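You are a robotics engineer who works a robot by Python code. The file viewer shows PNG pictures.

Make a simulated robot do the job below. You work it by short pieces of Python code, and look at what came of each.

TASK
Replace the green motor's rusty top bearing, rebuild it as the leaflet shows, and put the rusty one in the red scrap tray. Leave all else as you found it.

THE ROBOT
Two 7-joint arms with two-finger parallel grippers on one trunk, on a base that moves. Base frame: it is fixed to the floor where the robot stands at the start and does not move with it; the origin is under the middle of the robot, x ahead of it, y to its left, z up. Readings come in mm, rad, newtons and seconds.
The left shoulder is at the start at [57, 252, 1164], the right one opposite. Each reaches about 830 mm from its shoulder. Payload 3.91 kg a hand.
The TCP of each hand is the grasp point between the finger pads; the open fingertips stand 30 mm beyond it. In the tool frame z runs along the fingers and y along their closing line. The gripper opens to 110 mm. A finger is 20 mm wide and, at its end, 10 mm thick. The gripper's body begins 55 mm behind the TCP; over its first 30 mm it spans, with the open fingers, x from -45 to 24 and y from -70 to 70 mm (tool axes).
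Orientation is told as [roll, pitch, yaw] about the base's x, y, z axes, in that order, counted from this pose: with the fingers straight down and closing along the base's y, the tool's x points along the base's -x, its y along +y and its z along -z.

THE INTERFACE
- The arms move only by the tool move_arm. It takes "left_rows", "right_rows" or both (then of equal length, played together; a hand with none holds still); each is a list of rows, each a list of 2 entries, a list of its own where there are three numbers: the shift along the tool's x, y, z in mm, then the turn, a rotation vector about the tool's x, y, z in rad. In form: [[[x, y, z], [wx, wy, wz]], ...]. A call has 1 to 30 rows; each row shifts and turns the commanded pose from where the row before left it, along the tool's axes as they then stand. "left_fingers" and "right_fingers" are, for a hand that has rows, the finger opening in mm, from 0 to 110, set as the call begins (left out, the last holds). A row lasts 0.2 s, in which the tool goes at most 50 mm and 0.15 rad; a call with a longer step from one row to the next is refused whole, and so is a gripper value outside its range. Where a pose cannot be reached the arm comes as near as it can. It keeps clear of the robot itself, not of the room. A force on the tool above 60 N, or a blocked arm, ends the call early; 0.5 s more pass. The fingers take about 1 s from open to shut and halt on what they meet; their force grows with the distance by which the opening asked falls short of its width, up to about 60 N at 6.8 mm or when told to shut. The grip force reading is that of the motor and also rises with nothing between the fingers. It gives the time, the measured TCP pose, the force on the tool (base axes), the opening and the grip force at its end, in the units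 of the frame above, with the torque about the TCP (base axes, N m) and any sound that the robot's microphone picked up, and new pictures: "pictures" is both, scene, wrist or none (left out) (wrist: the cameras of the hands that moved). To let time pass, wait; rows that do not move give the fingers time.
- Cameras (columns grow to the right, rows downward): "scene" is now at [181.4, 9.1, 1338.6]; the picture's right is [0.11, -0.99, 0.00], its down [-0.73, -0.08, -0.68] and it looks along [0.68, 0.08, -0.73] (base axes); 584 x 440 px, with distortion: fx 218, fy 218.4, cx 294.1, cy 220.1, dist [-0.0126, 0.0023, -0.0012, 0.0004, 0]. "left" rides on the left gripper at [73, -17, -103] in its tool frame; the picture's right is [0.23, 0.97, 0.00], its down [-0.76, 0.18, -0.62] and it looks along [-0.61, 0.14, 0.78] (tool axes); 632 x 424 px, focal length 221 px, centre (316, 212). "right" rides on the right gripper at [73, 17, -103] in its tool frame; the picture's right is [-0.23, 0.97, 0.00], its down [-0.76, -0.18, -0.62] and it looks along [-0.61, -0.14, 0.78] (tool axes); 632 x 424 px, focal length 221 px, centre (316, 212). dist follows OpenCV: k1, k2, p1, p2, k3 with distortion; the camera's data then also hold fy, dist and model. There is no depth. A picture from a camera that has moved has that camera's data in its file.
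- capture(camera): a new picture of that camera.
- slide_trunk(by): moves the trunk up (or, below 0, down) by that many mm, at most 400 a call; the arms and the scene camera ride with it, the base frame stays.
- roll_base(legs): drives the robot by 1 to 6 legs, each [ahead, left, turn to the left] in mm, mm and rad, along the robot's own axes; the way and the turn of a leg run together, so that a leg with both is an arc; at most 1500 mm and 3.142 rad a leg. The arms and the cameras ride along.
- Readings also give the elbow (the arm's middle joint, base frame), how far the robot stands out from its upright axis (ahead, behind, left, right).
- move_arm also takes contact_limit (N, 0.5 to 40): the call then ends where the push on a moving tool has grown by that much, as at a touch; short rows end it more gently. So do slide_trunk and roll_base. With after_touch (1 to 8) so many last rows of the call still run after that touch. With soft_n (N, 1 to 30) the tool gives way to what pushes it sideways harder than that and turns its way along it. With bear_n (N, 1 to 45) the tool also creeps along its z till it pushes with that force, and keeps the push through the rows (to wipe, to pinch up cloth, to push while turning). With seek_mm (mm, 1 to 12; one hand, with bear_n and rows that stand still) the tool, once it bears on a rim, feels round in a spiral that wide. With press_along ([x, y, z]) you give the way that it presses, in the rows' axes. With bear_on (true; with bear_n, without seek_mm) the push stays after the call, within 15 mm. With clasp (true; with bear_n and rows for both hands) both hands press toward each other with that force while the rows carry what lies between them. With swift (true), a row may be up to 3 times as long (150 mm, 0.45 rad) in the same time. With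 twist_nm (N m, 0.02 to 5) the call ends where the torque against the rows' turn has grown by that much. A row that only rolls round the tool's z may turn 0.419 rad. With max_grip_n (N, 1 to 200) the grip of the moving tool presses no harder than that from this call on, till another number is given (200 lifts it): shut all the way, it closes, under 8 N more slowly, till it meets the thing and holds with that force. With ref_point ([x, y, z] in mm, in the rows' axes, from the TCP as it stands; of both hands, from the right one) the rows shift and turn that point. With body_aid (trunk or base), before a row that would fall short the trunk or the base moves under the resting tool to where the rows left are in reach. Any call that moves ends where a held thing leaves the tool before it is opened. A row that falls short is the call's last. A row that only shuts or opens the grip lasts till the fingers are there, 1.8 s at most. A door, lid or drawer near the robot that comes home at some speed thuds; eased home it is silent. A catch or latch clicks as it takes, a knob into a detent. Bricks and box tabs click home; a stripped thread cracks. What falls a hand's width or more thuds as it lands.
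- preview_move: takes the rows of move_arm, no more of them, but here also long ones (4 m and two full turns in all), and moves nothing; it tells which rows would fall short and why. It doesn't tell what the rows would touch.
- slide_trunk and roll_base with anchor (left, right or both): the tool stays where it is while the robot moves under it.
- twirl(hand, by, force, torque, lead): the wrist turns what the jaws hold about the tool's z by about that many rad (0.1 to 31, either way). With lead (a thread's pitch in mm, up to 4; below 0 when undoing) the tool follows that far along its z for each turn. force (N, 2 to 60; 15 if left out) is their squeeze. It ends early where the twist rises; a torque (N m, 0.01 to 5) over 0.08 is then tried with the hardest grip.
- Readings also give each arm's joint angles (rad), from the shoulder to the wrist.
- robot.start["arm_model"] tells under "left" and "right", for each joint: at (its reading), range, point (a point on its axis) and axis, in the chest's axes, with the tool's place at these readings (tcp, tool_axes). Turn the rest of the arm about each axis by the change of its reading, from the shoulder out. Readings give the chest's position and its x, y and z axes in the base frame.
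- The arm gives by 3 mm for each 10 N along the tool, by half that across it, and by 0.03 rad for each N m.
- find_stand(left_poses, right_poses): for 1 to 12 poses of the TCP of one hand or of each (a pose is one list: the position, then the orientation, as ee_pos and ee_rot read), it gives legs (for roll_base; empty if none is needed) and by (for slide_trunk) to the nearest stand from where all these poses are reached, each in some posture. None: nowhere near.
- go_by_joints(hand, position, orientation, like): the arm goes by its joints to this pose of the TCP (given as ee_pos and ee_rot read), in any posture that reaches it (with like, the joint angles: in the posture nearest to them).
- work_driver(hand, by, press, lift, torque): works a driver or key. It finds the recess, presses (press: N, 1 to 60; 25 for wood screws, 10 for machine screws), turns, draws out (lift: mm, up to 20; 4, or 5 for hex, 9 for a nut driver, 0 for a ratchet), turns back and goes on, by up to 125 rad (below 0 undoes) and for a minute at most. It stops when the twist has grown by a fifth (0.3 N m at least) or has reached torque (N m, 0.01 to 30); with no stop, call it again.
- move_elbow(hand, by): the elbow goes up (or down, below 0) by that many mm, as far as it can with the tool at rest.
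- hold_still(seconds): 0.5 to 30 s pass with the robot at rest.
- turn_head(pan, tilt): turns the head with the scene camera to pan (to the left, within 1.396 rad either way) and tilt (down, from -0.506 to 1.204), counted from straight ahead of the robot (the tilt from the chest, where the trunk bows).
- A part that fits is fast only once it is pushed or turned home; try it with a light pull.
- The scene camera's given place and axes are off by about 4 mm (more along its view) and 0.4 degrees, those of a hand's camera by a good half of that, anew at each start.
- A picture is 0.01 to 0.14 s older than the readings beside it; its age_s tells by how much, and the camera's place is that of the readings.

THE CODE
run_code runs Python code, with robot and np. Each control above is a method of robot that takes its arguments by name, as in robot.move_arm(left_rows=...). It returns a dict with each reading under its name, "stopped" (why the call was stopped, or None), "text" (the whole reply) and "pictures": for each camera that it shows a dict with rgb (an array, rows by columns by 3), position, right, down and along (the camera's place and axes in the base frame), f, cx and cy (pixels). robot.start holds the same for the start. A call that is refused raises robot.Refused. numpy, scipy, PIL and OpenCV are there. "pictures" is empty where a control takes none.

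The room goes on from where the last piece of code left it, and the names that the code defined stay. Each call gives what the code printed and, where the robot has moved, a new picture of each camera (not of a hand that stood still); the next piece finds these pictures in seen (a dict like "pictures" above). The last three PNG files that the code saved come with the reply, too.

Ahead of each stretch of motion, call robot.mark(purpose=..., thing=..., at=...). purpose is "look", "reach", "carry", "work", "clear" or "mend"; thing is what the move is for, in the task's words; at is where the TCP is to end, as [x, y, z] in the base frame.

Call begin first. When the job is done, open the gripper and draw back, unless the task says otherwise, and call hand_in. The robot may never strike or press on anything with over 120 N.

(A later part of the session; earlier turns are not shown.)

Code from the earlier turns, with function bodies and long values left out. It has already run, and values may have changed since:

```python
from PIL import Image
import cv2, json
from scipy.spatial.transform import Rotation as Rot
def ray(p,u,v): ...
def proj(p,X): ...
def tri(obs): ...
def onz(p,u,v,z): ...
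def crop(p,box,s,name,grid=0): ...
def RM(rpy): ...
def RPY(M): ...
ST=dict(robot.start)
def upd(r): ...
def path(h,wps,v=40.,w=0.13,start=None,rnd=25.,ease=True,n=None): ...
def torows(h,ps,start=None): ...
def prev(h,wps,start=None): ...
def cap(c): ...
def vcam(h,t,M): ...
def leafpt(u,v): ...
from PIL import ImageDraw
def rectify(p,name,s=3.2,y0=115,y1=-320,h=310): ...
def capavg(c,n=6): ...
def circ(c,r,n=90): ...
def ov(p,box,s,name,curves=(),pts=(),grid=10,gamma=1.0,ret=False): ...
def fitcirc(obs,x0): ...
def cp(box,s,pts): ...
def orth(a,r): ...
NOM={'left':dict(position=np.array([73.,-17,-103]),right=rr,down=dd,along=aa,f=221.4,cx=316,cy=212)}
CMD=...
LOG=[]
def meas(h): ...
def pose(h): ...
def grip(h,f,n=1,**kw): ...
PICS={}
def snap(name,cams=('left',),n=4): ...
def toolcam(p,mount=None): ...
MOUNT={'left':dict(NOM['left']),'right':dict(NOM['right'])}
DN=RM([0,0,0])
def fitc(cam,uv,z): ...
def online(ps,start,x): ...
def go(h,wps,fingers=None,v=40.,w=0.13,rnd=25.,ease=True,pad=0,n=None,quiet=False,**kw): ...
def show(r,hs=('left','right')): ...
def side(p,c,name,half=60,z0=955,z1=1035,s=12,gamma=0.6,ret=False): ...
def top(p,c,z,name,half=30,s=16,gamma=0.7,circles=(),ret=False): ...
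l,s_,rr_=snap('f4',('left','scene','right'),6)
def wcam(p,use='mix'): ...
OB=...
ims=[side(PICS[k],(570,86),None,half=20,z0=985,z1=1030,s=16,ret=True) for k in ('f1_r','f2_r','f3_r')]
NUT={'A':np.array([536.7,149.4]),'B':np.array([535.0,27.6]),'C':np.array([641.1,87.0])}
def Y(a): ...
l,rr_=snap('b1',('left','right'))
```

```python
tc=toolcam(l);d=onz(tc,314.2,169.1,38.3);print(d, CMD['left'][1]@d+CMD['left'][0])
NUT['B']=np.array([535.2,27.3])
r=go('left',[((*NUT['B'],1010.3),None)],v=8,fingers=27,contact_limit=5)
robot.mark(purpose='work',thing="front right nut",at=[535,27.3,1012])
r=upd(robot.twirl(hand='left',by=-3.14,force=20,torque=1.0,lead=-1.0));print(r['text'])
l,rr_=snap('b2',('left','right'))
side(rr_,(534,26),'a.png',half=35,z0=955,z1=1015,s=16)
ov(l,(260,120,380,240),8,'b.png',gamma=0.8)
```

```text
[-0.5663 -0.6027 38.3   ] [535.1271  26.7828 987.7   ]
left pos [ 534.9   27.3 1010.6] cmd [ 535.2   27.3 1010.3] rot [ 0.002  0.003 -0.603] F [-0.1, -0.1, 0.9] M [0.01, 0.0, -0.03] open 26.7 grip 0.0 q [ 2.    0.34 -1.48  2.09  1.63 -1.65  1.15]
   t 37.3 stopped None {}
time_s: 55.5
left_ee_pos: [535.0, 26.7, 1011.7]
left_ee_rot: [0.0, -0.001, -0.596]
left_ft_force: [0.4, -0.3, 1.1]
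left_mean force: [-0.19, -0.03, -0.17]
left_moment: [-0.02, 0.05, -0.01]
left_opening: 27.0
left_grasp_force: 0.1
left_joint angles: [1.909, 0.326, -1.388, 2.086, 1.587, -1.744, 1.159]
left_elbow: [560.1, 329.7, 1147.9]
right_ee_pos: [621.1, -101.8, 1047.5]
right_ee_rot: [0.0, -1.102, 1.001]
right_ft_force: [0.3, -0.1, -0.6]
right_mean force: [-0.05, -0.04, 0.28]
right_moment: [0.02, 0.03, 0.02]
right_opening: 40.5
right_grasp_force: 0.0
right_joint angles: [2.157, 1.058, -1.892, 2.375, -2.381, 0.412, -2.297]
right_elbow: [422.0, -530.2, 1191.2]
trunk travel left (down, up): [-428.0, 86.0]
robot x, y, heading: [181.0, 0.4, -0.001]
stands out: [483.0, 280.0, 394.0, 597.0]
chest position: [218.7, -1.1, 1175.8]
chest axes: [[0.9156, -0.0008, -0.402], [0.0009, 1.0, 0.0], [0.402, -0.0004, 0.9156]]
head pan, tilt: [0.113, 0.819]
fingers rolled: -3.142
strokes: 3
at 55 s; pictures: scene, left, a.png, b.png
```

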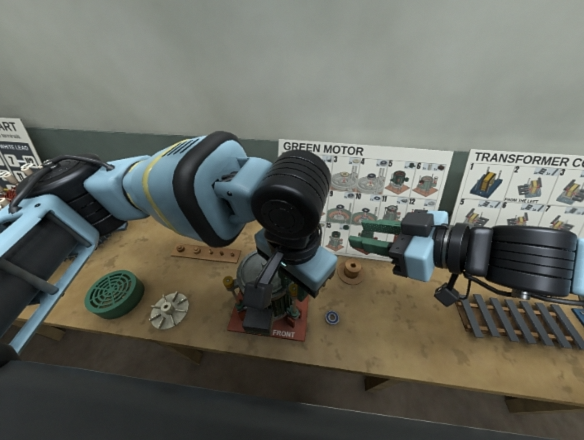

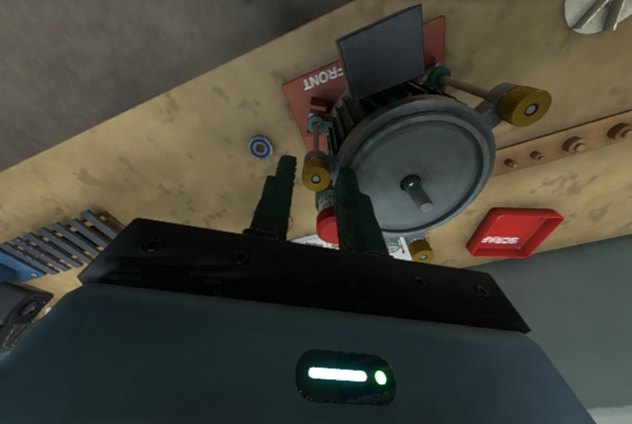

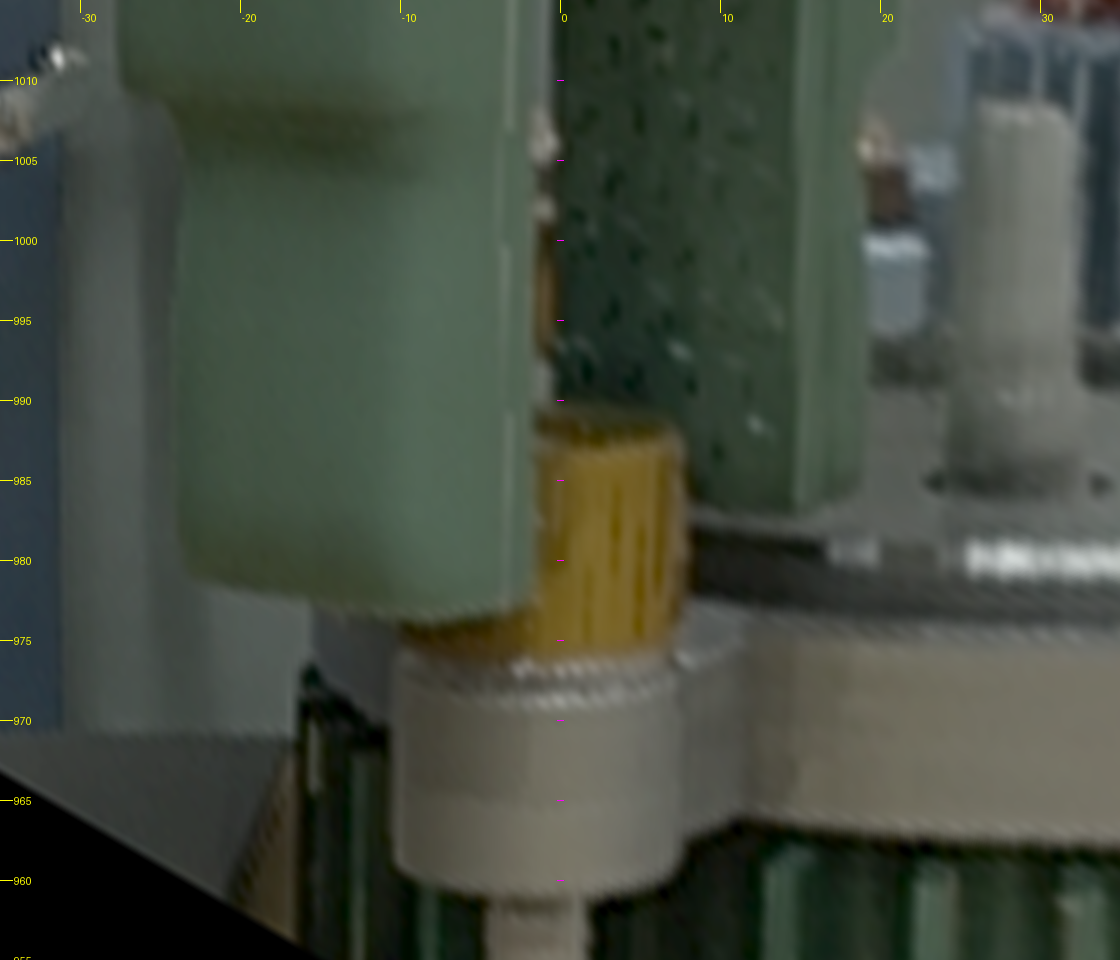

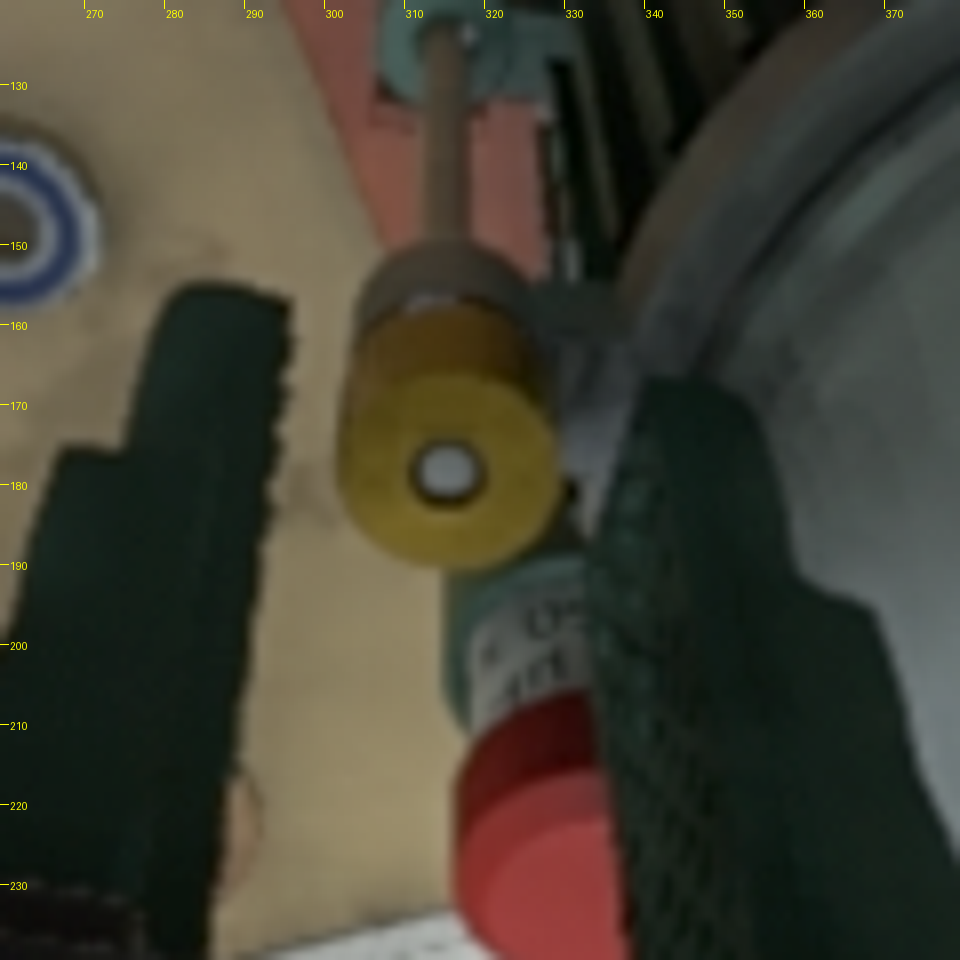

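```python
import time
t0=time.time()
r=upd(robot.twirl(hand='left',by=-18.85,force=20,lead=-1.0));CMD['left']=meas('left');show(r,('left',));print(time.time()-t0)
l,rr_=snap('b3',('left','right'))
side(rr_,(534,26),'a.png',half=35,z0=955,z1=1015,s=16)
ov(l,(260,120,380,240),8,'b.png',gamma=0.8)
```

```text
left pos [ 535.8   26.9 1014.8] cmd [ 535.8   26.9 1014.8] rot [0.008 0.    0.818] F [-0.3, -0.4, 0.7] M [0.01, 0.03, -0.02] open 26.2 grip 0.0 q [ 1.68  0.25 -1.14  2.08  1.47 -2.02  2.57]
   t 119.8 stopped None {'left_mean force': [0.19, 0.17, -0.24], 'right_mean force': [0.07, 0.02, -0.13], 'fingers rolled': -17.104, 'strokes': 6}
160.62421298027039
at 120 s; pictures: scene, left, a.png, b.png
```

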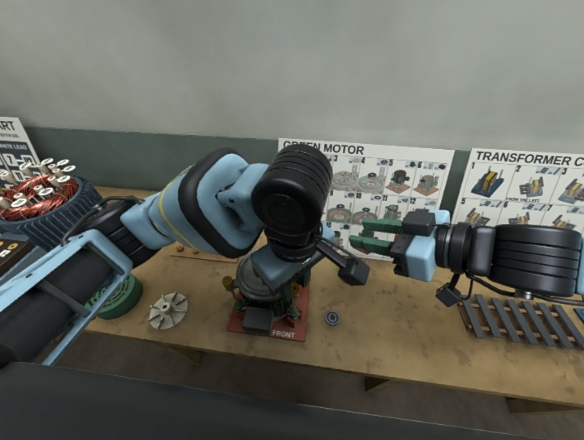

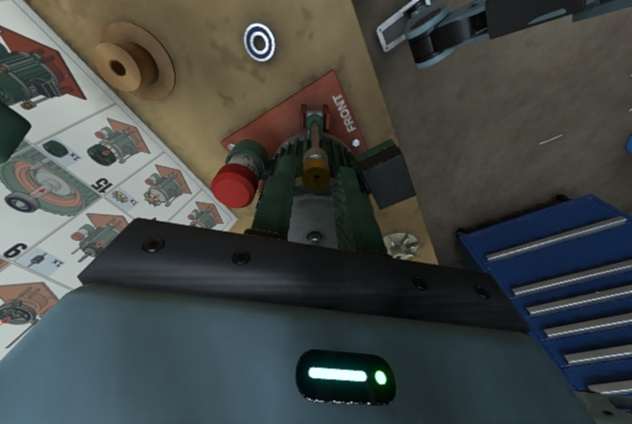

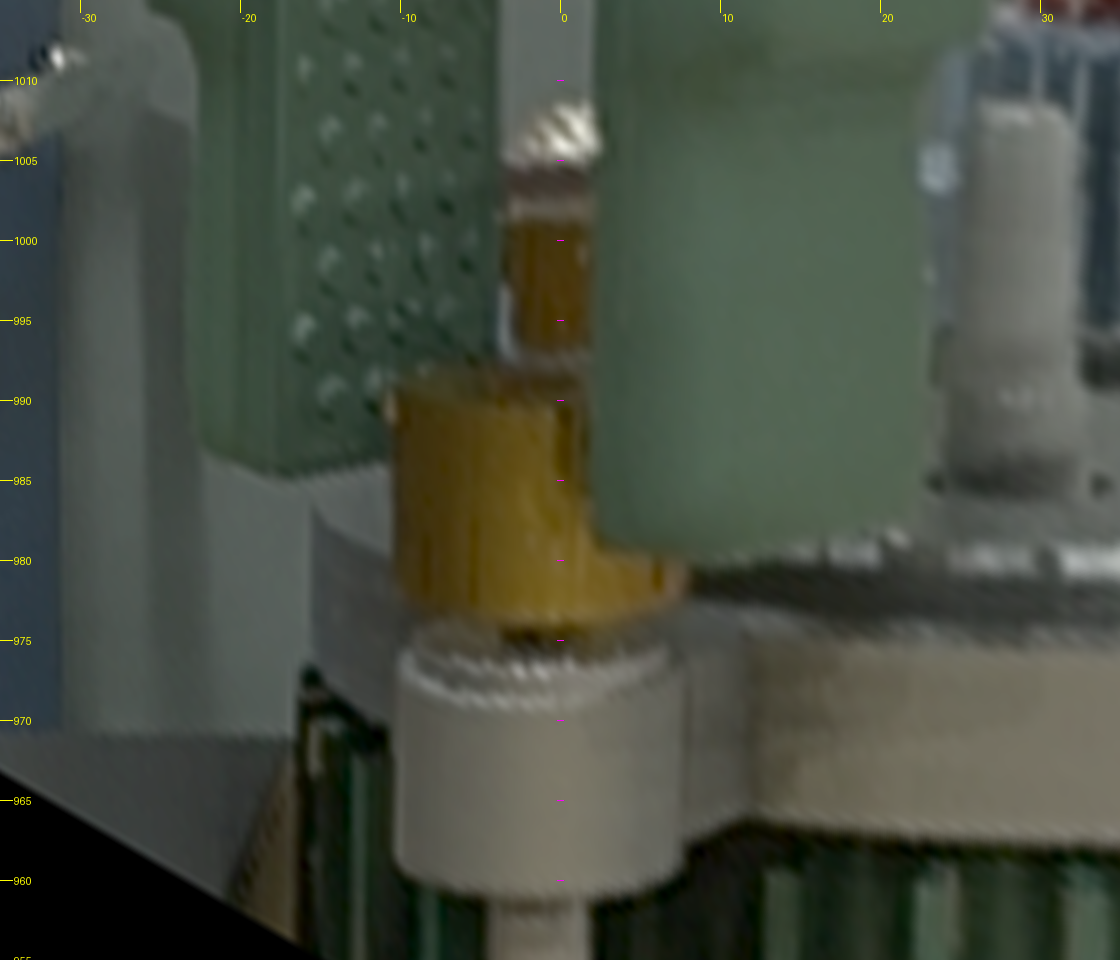

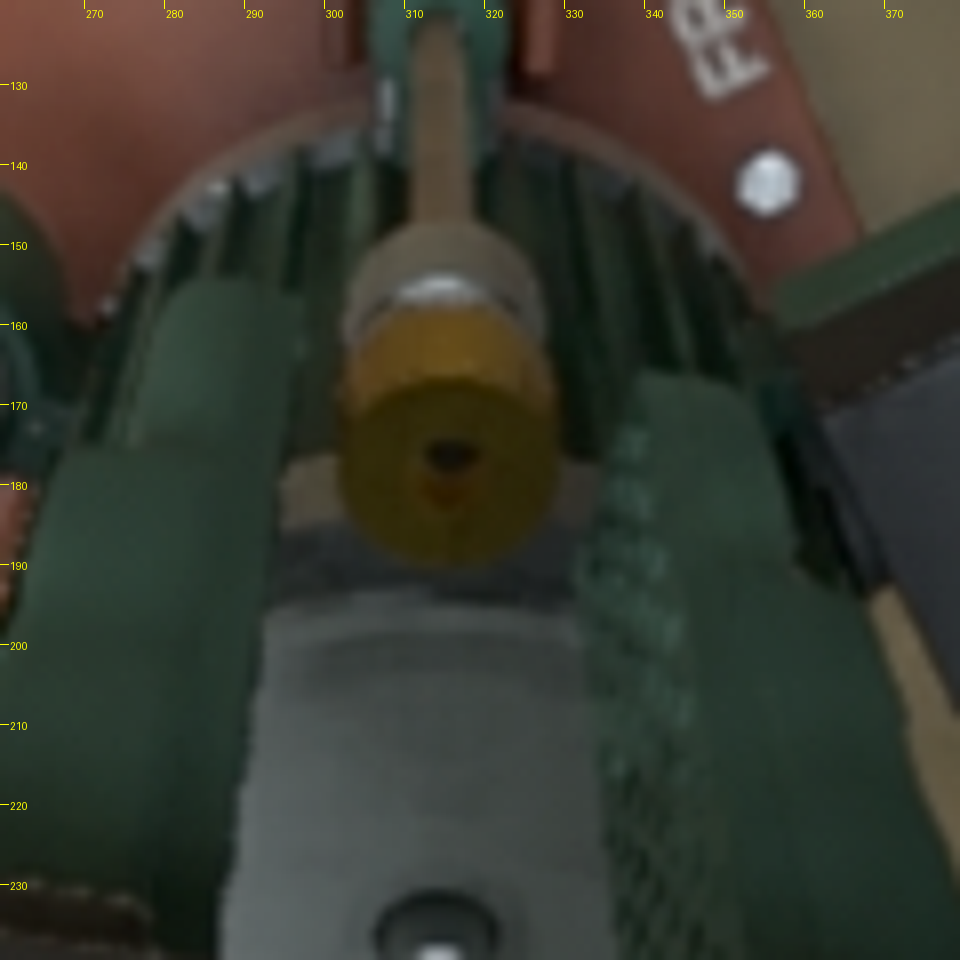

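```python
t0=time.time()
r=upd(robot.twirl(hand='left',by=-31,force=20,lead=-1.0));CMD['left']=meas('left');show(r,('left',));print(time.time()-t0);print(r['text'][-400:])
l,rr_=snap('b4',('left','right'))
side(rr_,(534,26),'a.png',half=35,z0=955,z1=1015,s=16)
```

```text
left pos [ 535.3   25.7 1020.2] cmd [ 535.3   25.7 1020.2] rot [0.01  0.001 0.818] F [-0.8, -0.3, -0.5] M [-0.03, -0.01, 0.05] open 16.0 grip 16.9 q [ 1.79  0.28 -1.23  2.08  1.54 -1.92  2.58]
   t 158.8 stopped it has come off its thread and is still held {'fingers rolled': -9.425, 'strokes': 4}
90.78253602981567
bow: [424.6, -526.5, 1188.7]
trunk travel left (down, up): [-425.0, 90.0]
robot x, y, heading: [181.0, 0.4, -0.001]
stands out: [483.0, 280.0, 385.0, 597.0]
chest position: [219.1, 0.3, 1172.0]
chest axes: [[0.9133, -0.0008, -0.4073], [0.0009, 1.0, 0.0], [0.4073, -0.0004, 0.9133]]
head pan, tilt: [0.113, 0.819]
fingers rolled: -9.425
strokes: 4
stopped: it has come off its thread and is still held
at 159 s; pictures: scene, left, a.png
```

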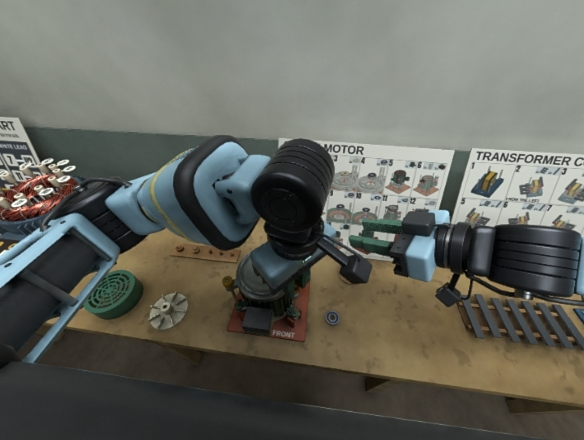

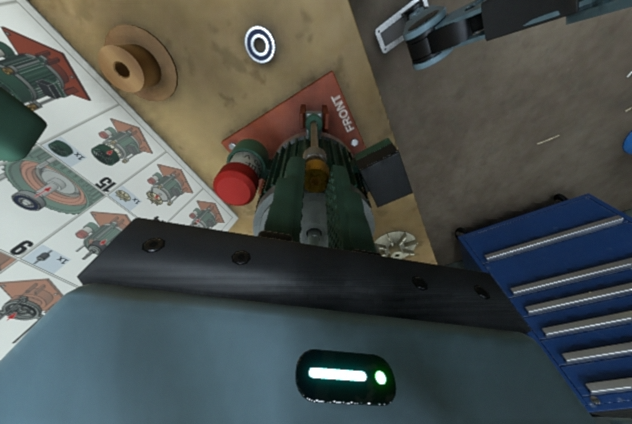

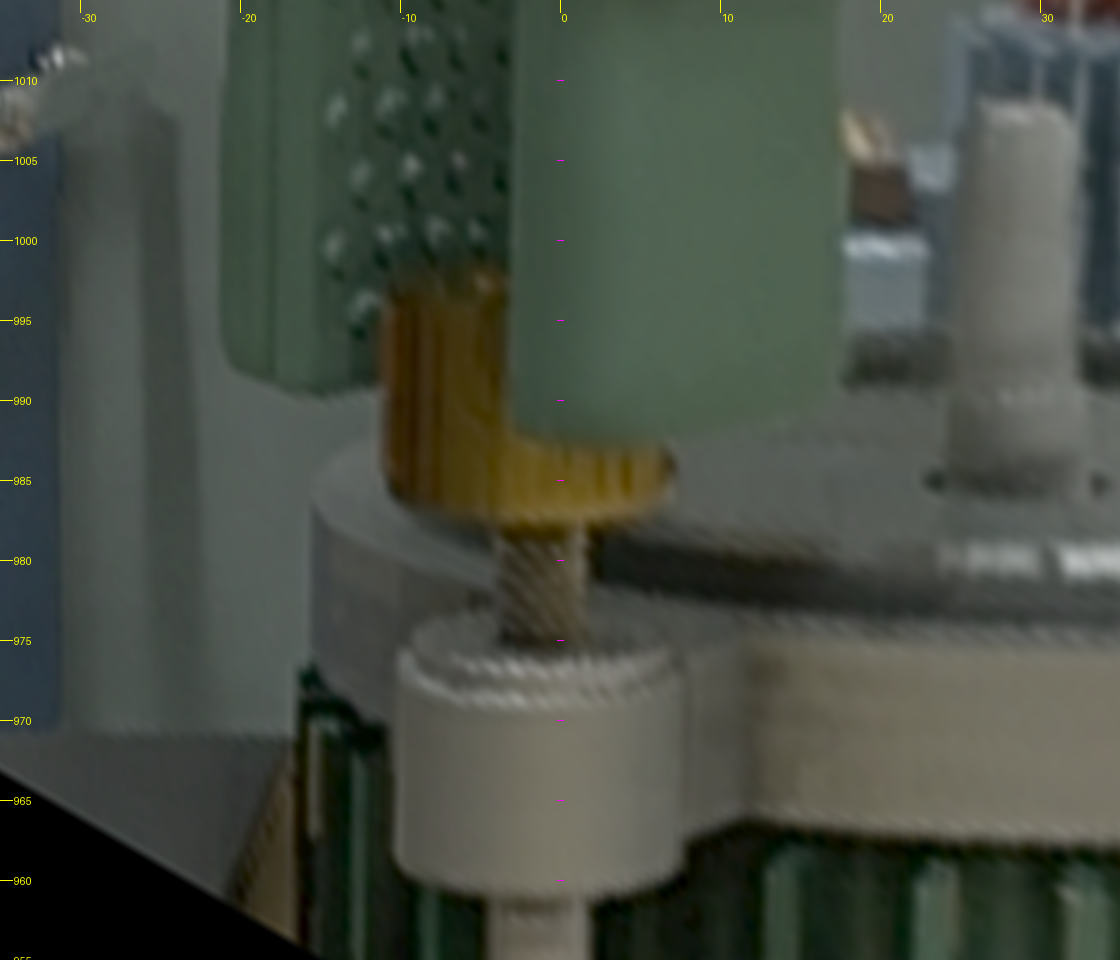

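```python
NUT_ON={'B':(meas('left'),LOG[-1])}
CMD['left']=(np.array([535.4,26.4,1020.2]),RM([0.003,0,0.818]))
robot.mark(purpose='carry',thing="front right nut",at=[625,250,854])
r=go('left',[((535.4,26.4,1032),None)],v=6,ease=False,quiet=True)
r=go('left',[((535.4,26.4,1065),None),((600,230,1060),DN),((625,250,980),DN),((625,250,864),DN)],v=42,rnd=22)
l=snap('b5')
r=go('left',[((625,250,846),DN)],v=2.5,contact_limit=2.5,ease=False)
NUT_OFF={'B':CMD['left'][0].copy()}
l2=snap('b6')
ov(l,(200,120,500,290),4.5,'a.png',gamma=0.8)
```

```text
left pos [623.3 251.5 863.2] cmd [625. 250. 864.] rot [0.005 0.01  0.004] F [-0.3, -0.5, -1.0] M [-0.02, 0.04, 0.02] open 15.4 grip 45.1 q [ 1.66  0.93 -1.5   1.98  1.32 -1.48  1.05]
   t 162.8 stopped None {}
left pos [623.7 251.1 855.7] cmd [625.  250.  855.7] rot [0.005 0.008 0.004] F [-0.2, 0.1, 0.2] M [-0.01, -0.01, -0.02] open 15.4 grip 44.5 q [ 1.64  0.93 -1.5   1.97  1.3  -1.46  1.05]
   t 164.5 stopped stopped in row 6 (left hand): the force on the tool changed by as much as was asked; the commanded pose now lies on the row's line, as far along as the tool got {}
at 165 s; pictures: scene, left, a.png
```

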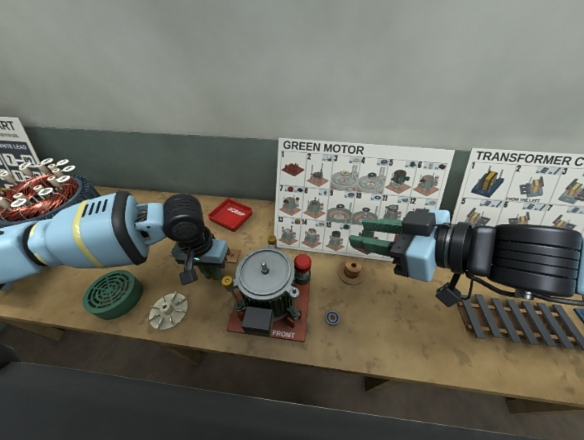

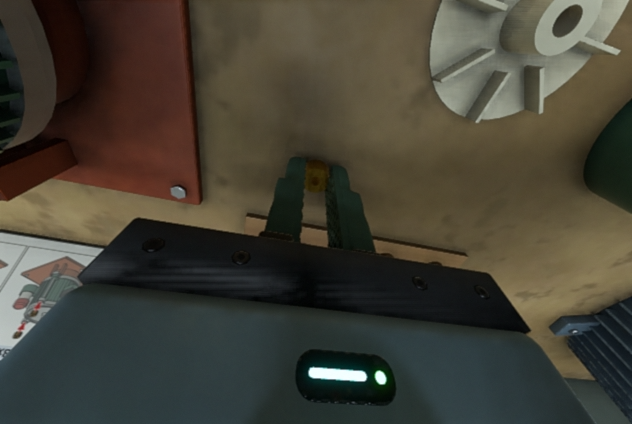

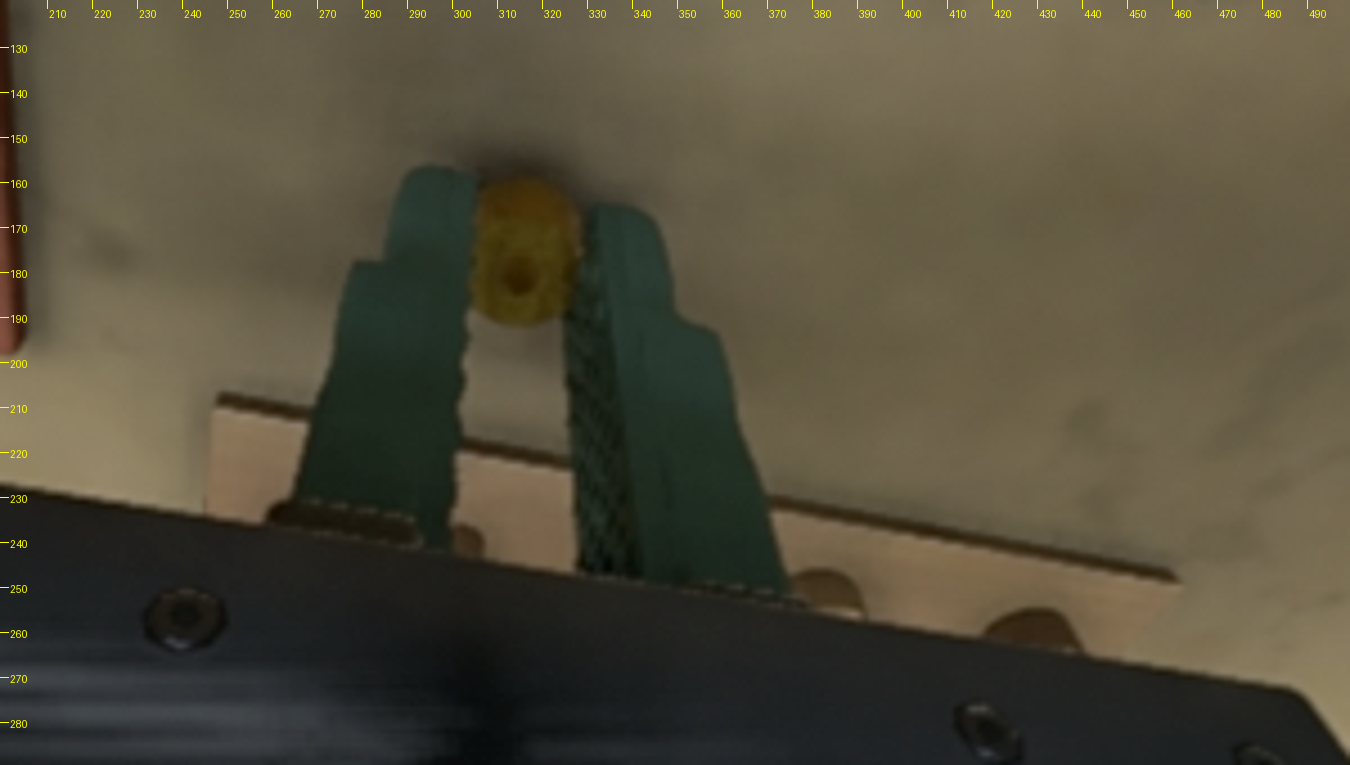

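```python
def blend(h,gp=0.4,gr=0.7,z=True):
    (p,M),(q,N)=CMD[h],meas(h);d=(q-p)*gp
    if not z: d[2]=0
    CMD[h]=(p+d,M@Rot.from_rotvec(gr*Rot.from_matrix(M.T@N).as_rotvec()).as_matrix())
NUT_OFF['B']=np.array([623.6,251.2,855.7]);NUT_OFFR={'B':meas('left')[1]}
robot.mark(purpose='clear',thing="front right nut",at=[624,251,890])
r=grip('left',25)
blend('left',0.8,0.8,z=False)
robot.mark(purpose='reach',thing="front right washer",at=[535.2,27.3,1004])
r=go('left',[((623.8,251,985),DN),((600,225,1060),DN),((535.2,27.3,1060),Y(1.0)),((535.2,27.3,1022),None)],v=42,rnd=22)
l=snap('w0')
r=go('left',[((535.2,27.3,1008),None)],v=6)
l,rr_=snap('w1',('left','right'),8)
def pads(t,M,op,z=30):
    out=[]
    for sg in(-1,1):
        y=sg*(op+2.8)/2
        for a,b in [((-9.7,y,z),(9.7,y,z)),((-9.7,y,z),(-9.7,y,z-12)),((9.7,y,z),(9.7,y,z-12))]:
            out.append(t+(np.linspace(a,b,12))@M.T)
    return out
def side(p,c,name,half=60,z0=955,z1=1035,s=12,gamma=0.6,ret=False,curves=()):
    c=np.array(c[:2],float);n=c-p['position'][:2];dist=np.linalg.norm(n);n/=dist;e=np.array([n[1],-n[0]])
    a=np.arange(-half,half,1/s);zs=np.arange(z1,z0,-1/s);A,Zz=np.meshgrid(a,zs)
    X=np.stack([c[0]+A*e[0],c[1]+A*e[1],Zz],-1)
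    uv=proj(p,X.reshape(-1,3)).reshape(*A.shape,2).astype(np.float32)
    im=cv2.remap((255*(p['rgb']/255.)**gamma).astype(np.uint8),uv[...,0],uv[...,1],cv2.INTER_CUBIC);im=Image.fromarray(im);d=ImageDraw.Draw(im)
    st=5 if z1-z0>40 else 2
    for z in range(int(np.ceil(z0/st)*st),int(z1),st):
        y=(z1-z)*s;d.line([0,y,12,y],fill=(255,255,0));d.text((14,y-5),str(z),fill=(255,255,0))
        if not len(curves): d.line([half*s-3,y,half*s+3,y],fill=(255,0,255))
    for x in range(-(int(half)//10)*10,int(half),10):
        d.line([(x+half)*s,0,(x+half)*s,12],fill=(255,255,0));d.text(((x+half)*s+2,12),str(x),fill=(255,255,0))
    for cv in curves:
        D=np.atleast_2d(cv)-p['position'];k=dist/(D[:,:2]@n);aa=(D[:,:2]@e)*k;zz=p['position'][2]+D[:,2]*k
        for x,y in zip((aa+half)*s,(z1-zz)*s): d.ellipse([x-1,y-1,x+1,y+1],fill=(255,0,255))
    if ret: return im
    im.save(name)
RO=np.array([-2.6,-0.8,0.]) # left-hand frame -> right camera's frame
t,M=CMD['left']
side(rr_,NUT['B']+RO[:2],'a.png',half=27,z0=962,z1=996,s=26,curves=pads(t+RO,M,ST['left_opening'])+[circ((*(NUT['B']+RO[:2]),975),8,40),circ((*(NUT['B']+RO[:2]),973.2),9,40)])
ov(l,(275,135,355,205),13,'b.png',gamma=0.7)
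```

```text
left pos [623.7 251.1 855.7] cmd [625.  250.  855.7] rot [0.005 0.008 0.004] F [0.2, 0.2, 0.3] M [0.01, -0.01, -0.01] open 24.6 grip 0.0 q [ 1.64  0.93 -1.5   1.97  1.3  -1.46  1.05]
   t 165.1 stopped None {'left_mean force': [-0.17, -0.03, 0.08], 'right_mean force': [0.05, -0.19, -0.4]}
left pos [ 533.7   25.6 1021.8] cmd [ 535.2   27.3 1022. ] rot [ 0.006 -0.001  1.   ] F [0.0, -0.2, -0.2] M [0.01, 0.01, 0.01] open 24.6 grip 0.1 q [ 2.04  0.33 -1.46  2.08  1.68 -1.66  2.76]
   t 168.7 stopped None {}
left pos [ 534.1   28.  1008.1] cmd [ 535.2   27.3 1008. ] rot [ 0.005 -0.001  0.998] F [0.4, -0.2, -0.1] M [0.02, 0.0, 0.02] open 24.6 grip 0.1 q [ 2.02  0.34 -1.48  2.09  1.64 -1.65  2.75]
   t 169.7 stopped None {}
at 170 s; pictures: scene, left, a.png, b.png
```

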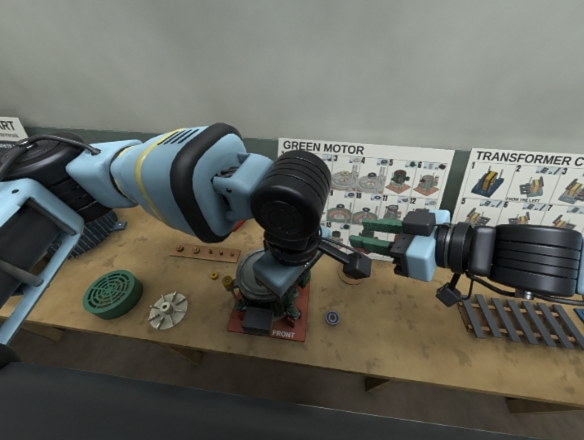

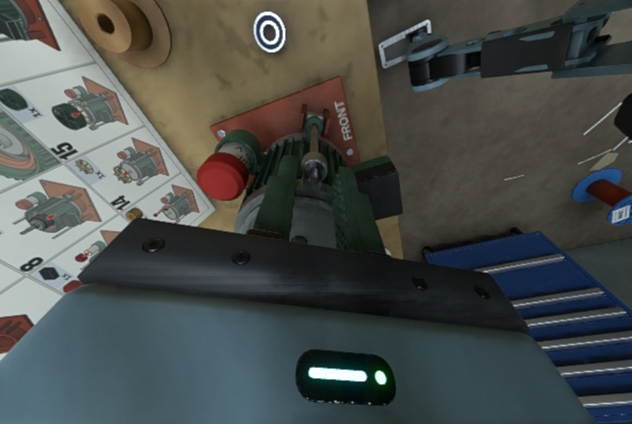

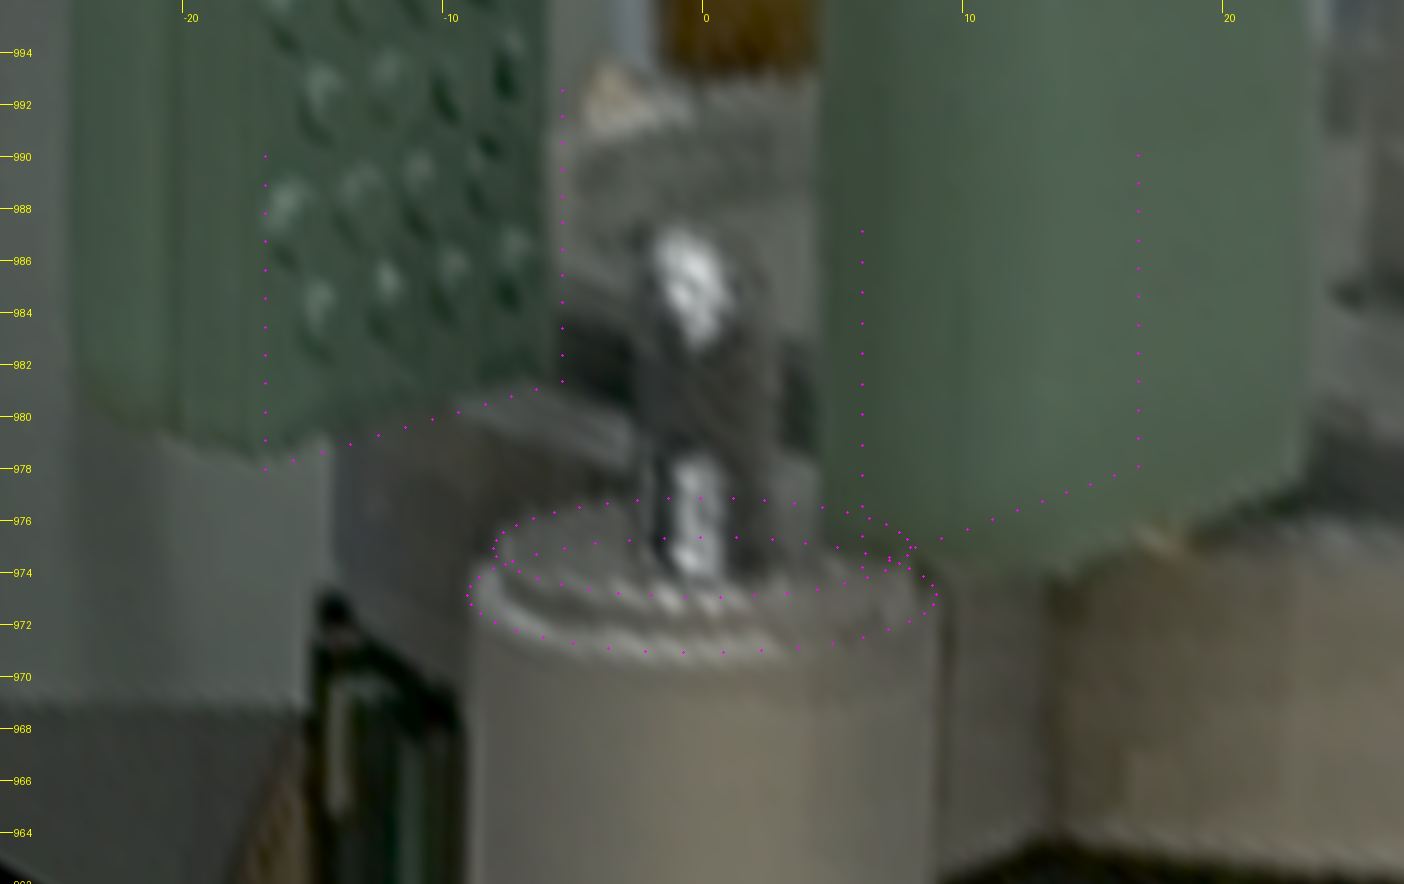

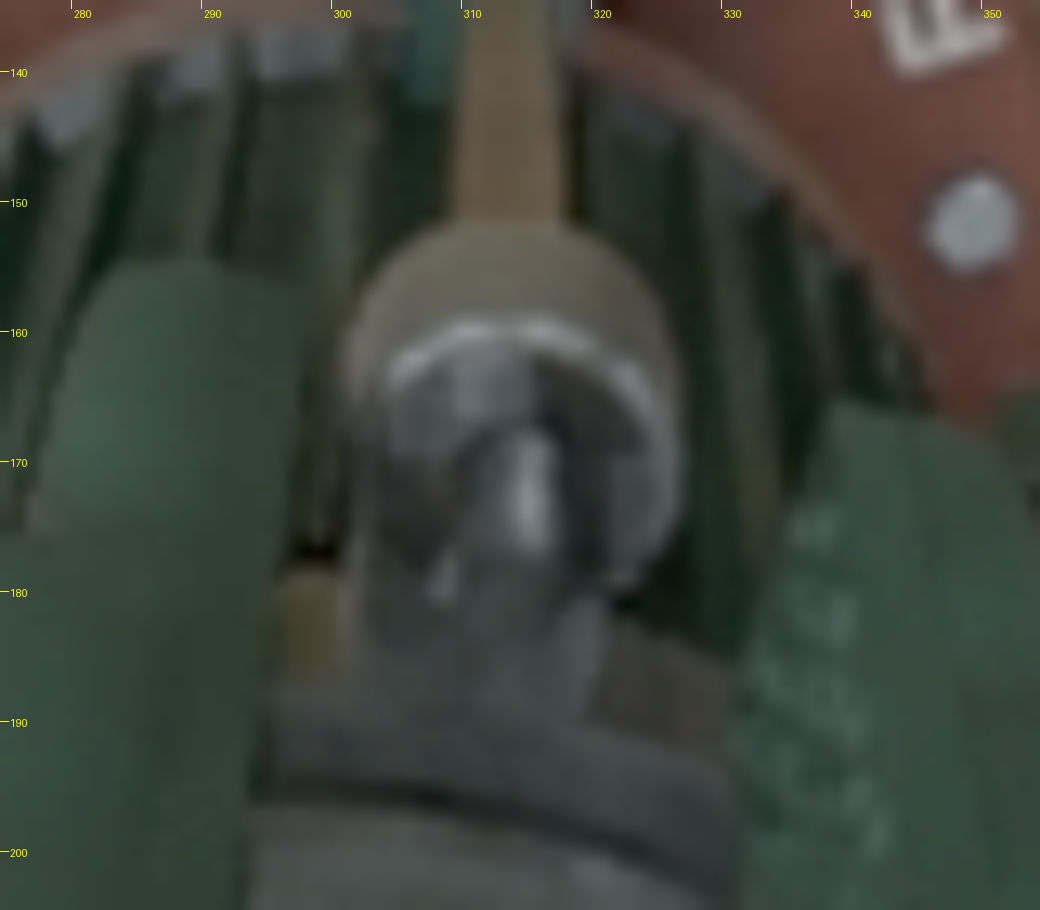

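```python
print(proj(MOUNT['left'],[[0,0,33],[0,0,29],[0,0,21]]))
r=go('left',[((536.0,26.9,1003.5),None)],v=1.5,ease=False,contact_limit=3)
l,rr_=snap('w2',('left','right'),8)
t,M=CMD['left']
side(rr_,NUT['B']+RO[:2],'a.png',half=27,z0=962,z1=996,s=26,curves=pads(t+RO+[-.8,0,0],M,ST['left_opening'])+[circ((*(NUT['B']+RO[:2]),975),8,40),circ((*(NUT['B']+RO[:2]),973.2),9,40)])
```

```text
[[315.1942 172.2145]
 [315.1772 175.1018]
 [315.1409 181.2577]]
left pos [ 535.1   27.8 1004.9] cmd [ 536.    26.9 1003.5] rot [ 0.005 -0.001  0.998] F [0.5, 0.2, -0.3] M [0.01, 0.03, -0.02] open 24.6 grip 0.2 q [ 2.01  0.34 -1.49  2.09  1.63 -1.64  2.76]
   t 170.9 stopped None {}
at 171 s; pictures: scene, left, a.png
```

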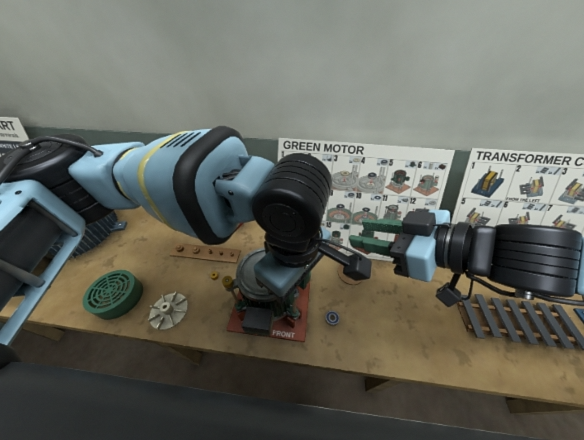

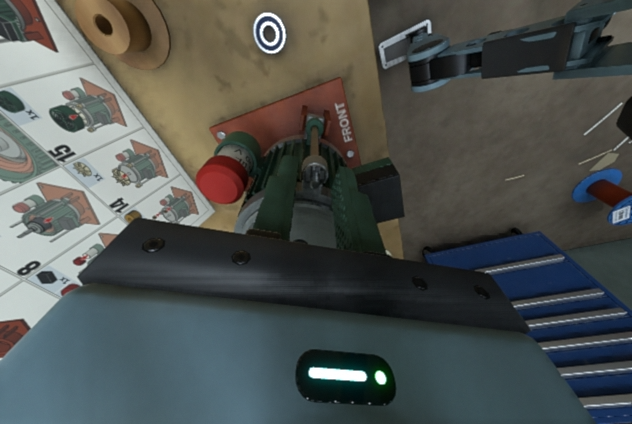

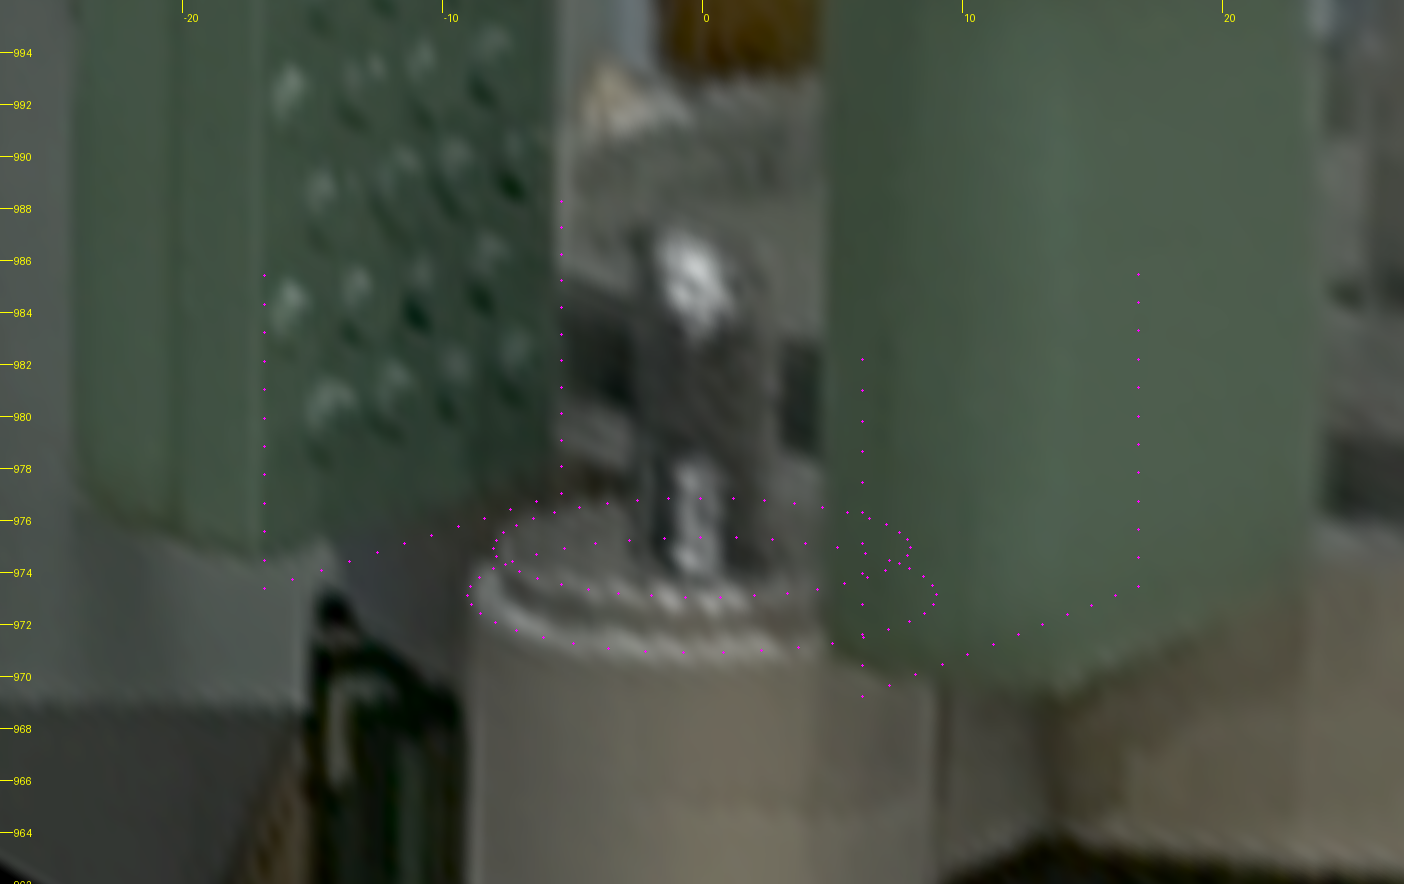

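```python
r=go('left',[((536.3,26.7,1002.7),None)],v=1.5,ease=False,contact_limit=3)
r=grip('left',0,max_grip_n=15)
l,rr_=snap('w3',('left','right'),8)
t,M=CMD['left']
side(rr_,NUT['B']+RO[:2],'a.png',half=27,z0=962,z1=996,s=26,curves=pads(t+RO+[-.8,0,0.7],M,ST['left_opening'])+[circ((*(NUT['B']+RO[:2]),975),8,40),circ((*(NUT['B']+RO[:2]),973.2),9,40)])
ov(l,(275,135,355,205),13,'b.png',gamma=0.7)
```

```text
left pos [ 534.3   26.2 1002.5] cmd [ 536.3   26.7 1002.7] rot [ 0.005 -0.001  0.998] F [-0.2, 0.2, 0.1] M [0.01, -0.02, 0.02] open 24.6 grip 0.1 q [ 2.01  0.34 -1.49  2.09  1.63 -1.64  2.76]
   t 171.3 stopped None {}
left pos [ 534.5   26.1 1002.5] cmd [ 536.3   26.7 1002.7] rot [ 0.005 -0.001  0.998] F [-0.2, -0.5, 0.6] M [-0.01, 0.01, 0.01] open 17.8 grip 12.1 q [ 2.01  0.34 -1.49  2.09  1.63 -1.64  2.75]
   t 172.3 stopped None {'left_mean force': [0.16, -0.25, 0.0], 'right_mean force': [-0.11, 0.12, 0.06]}
at 172 s; pictures: scene, left, a.png, b.png
```

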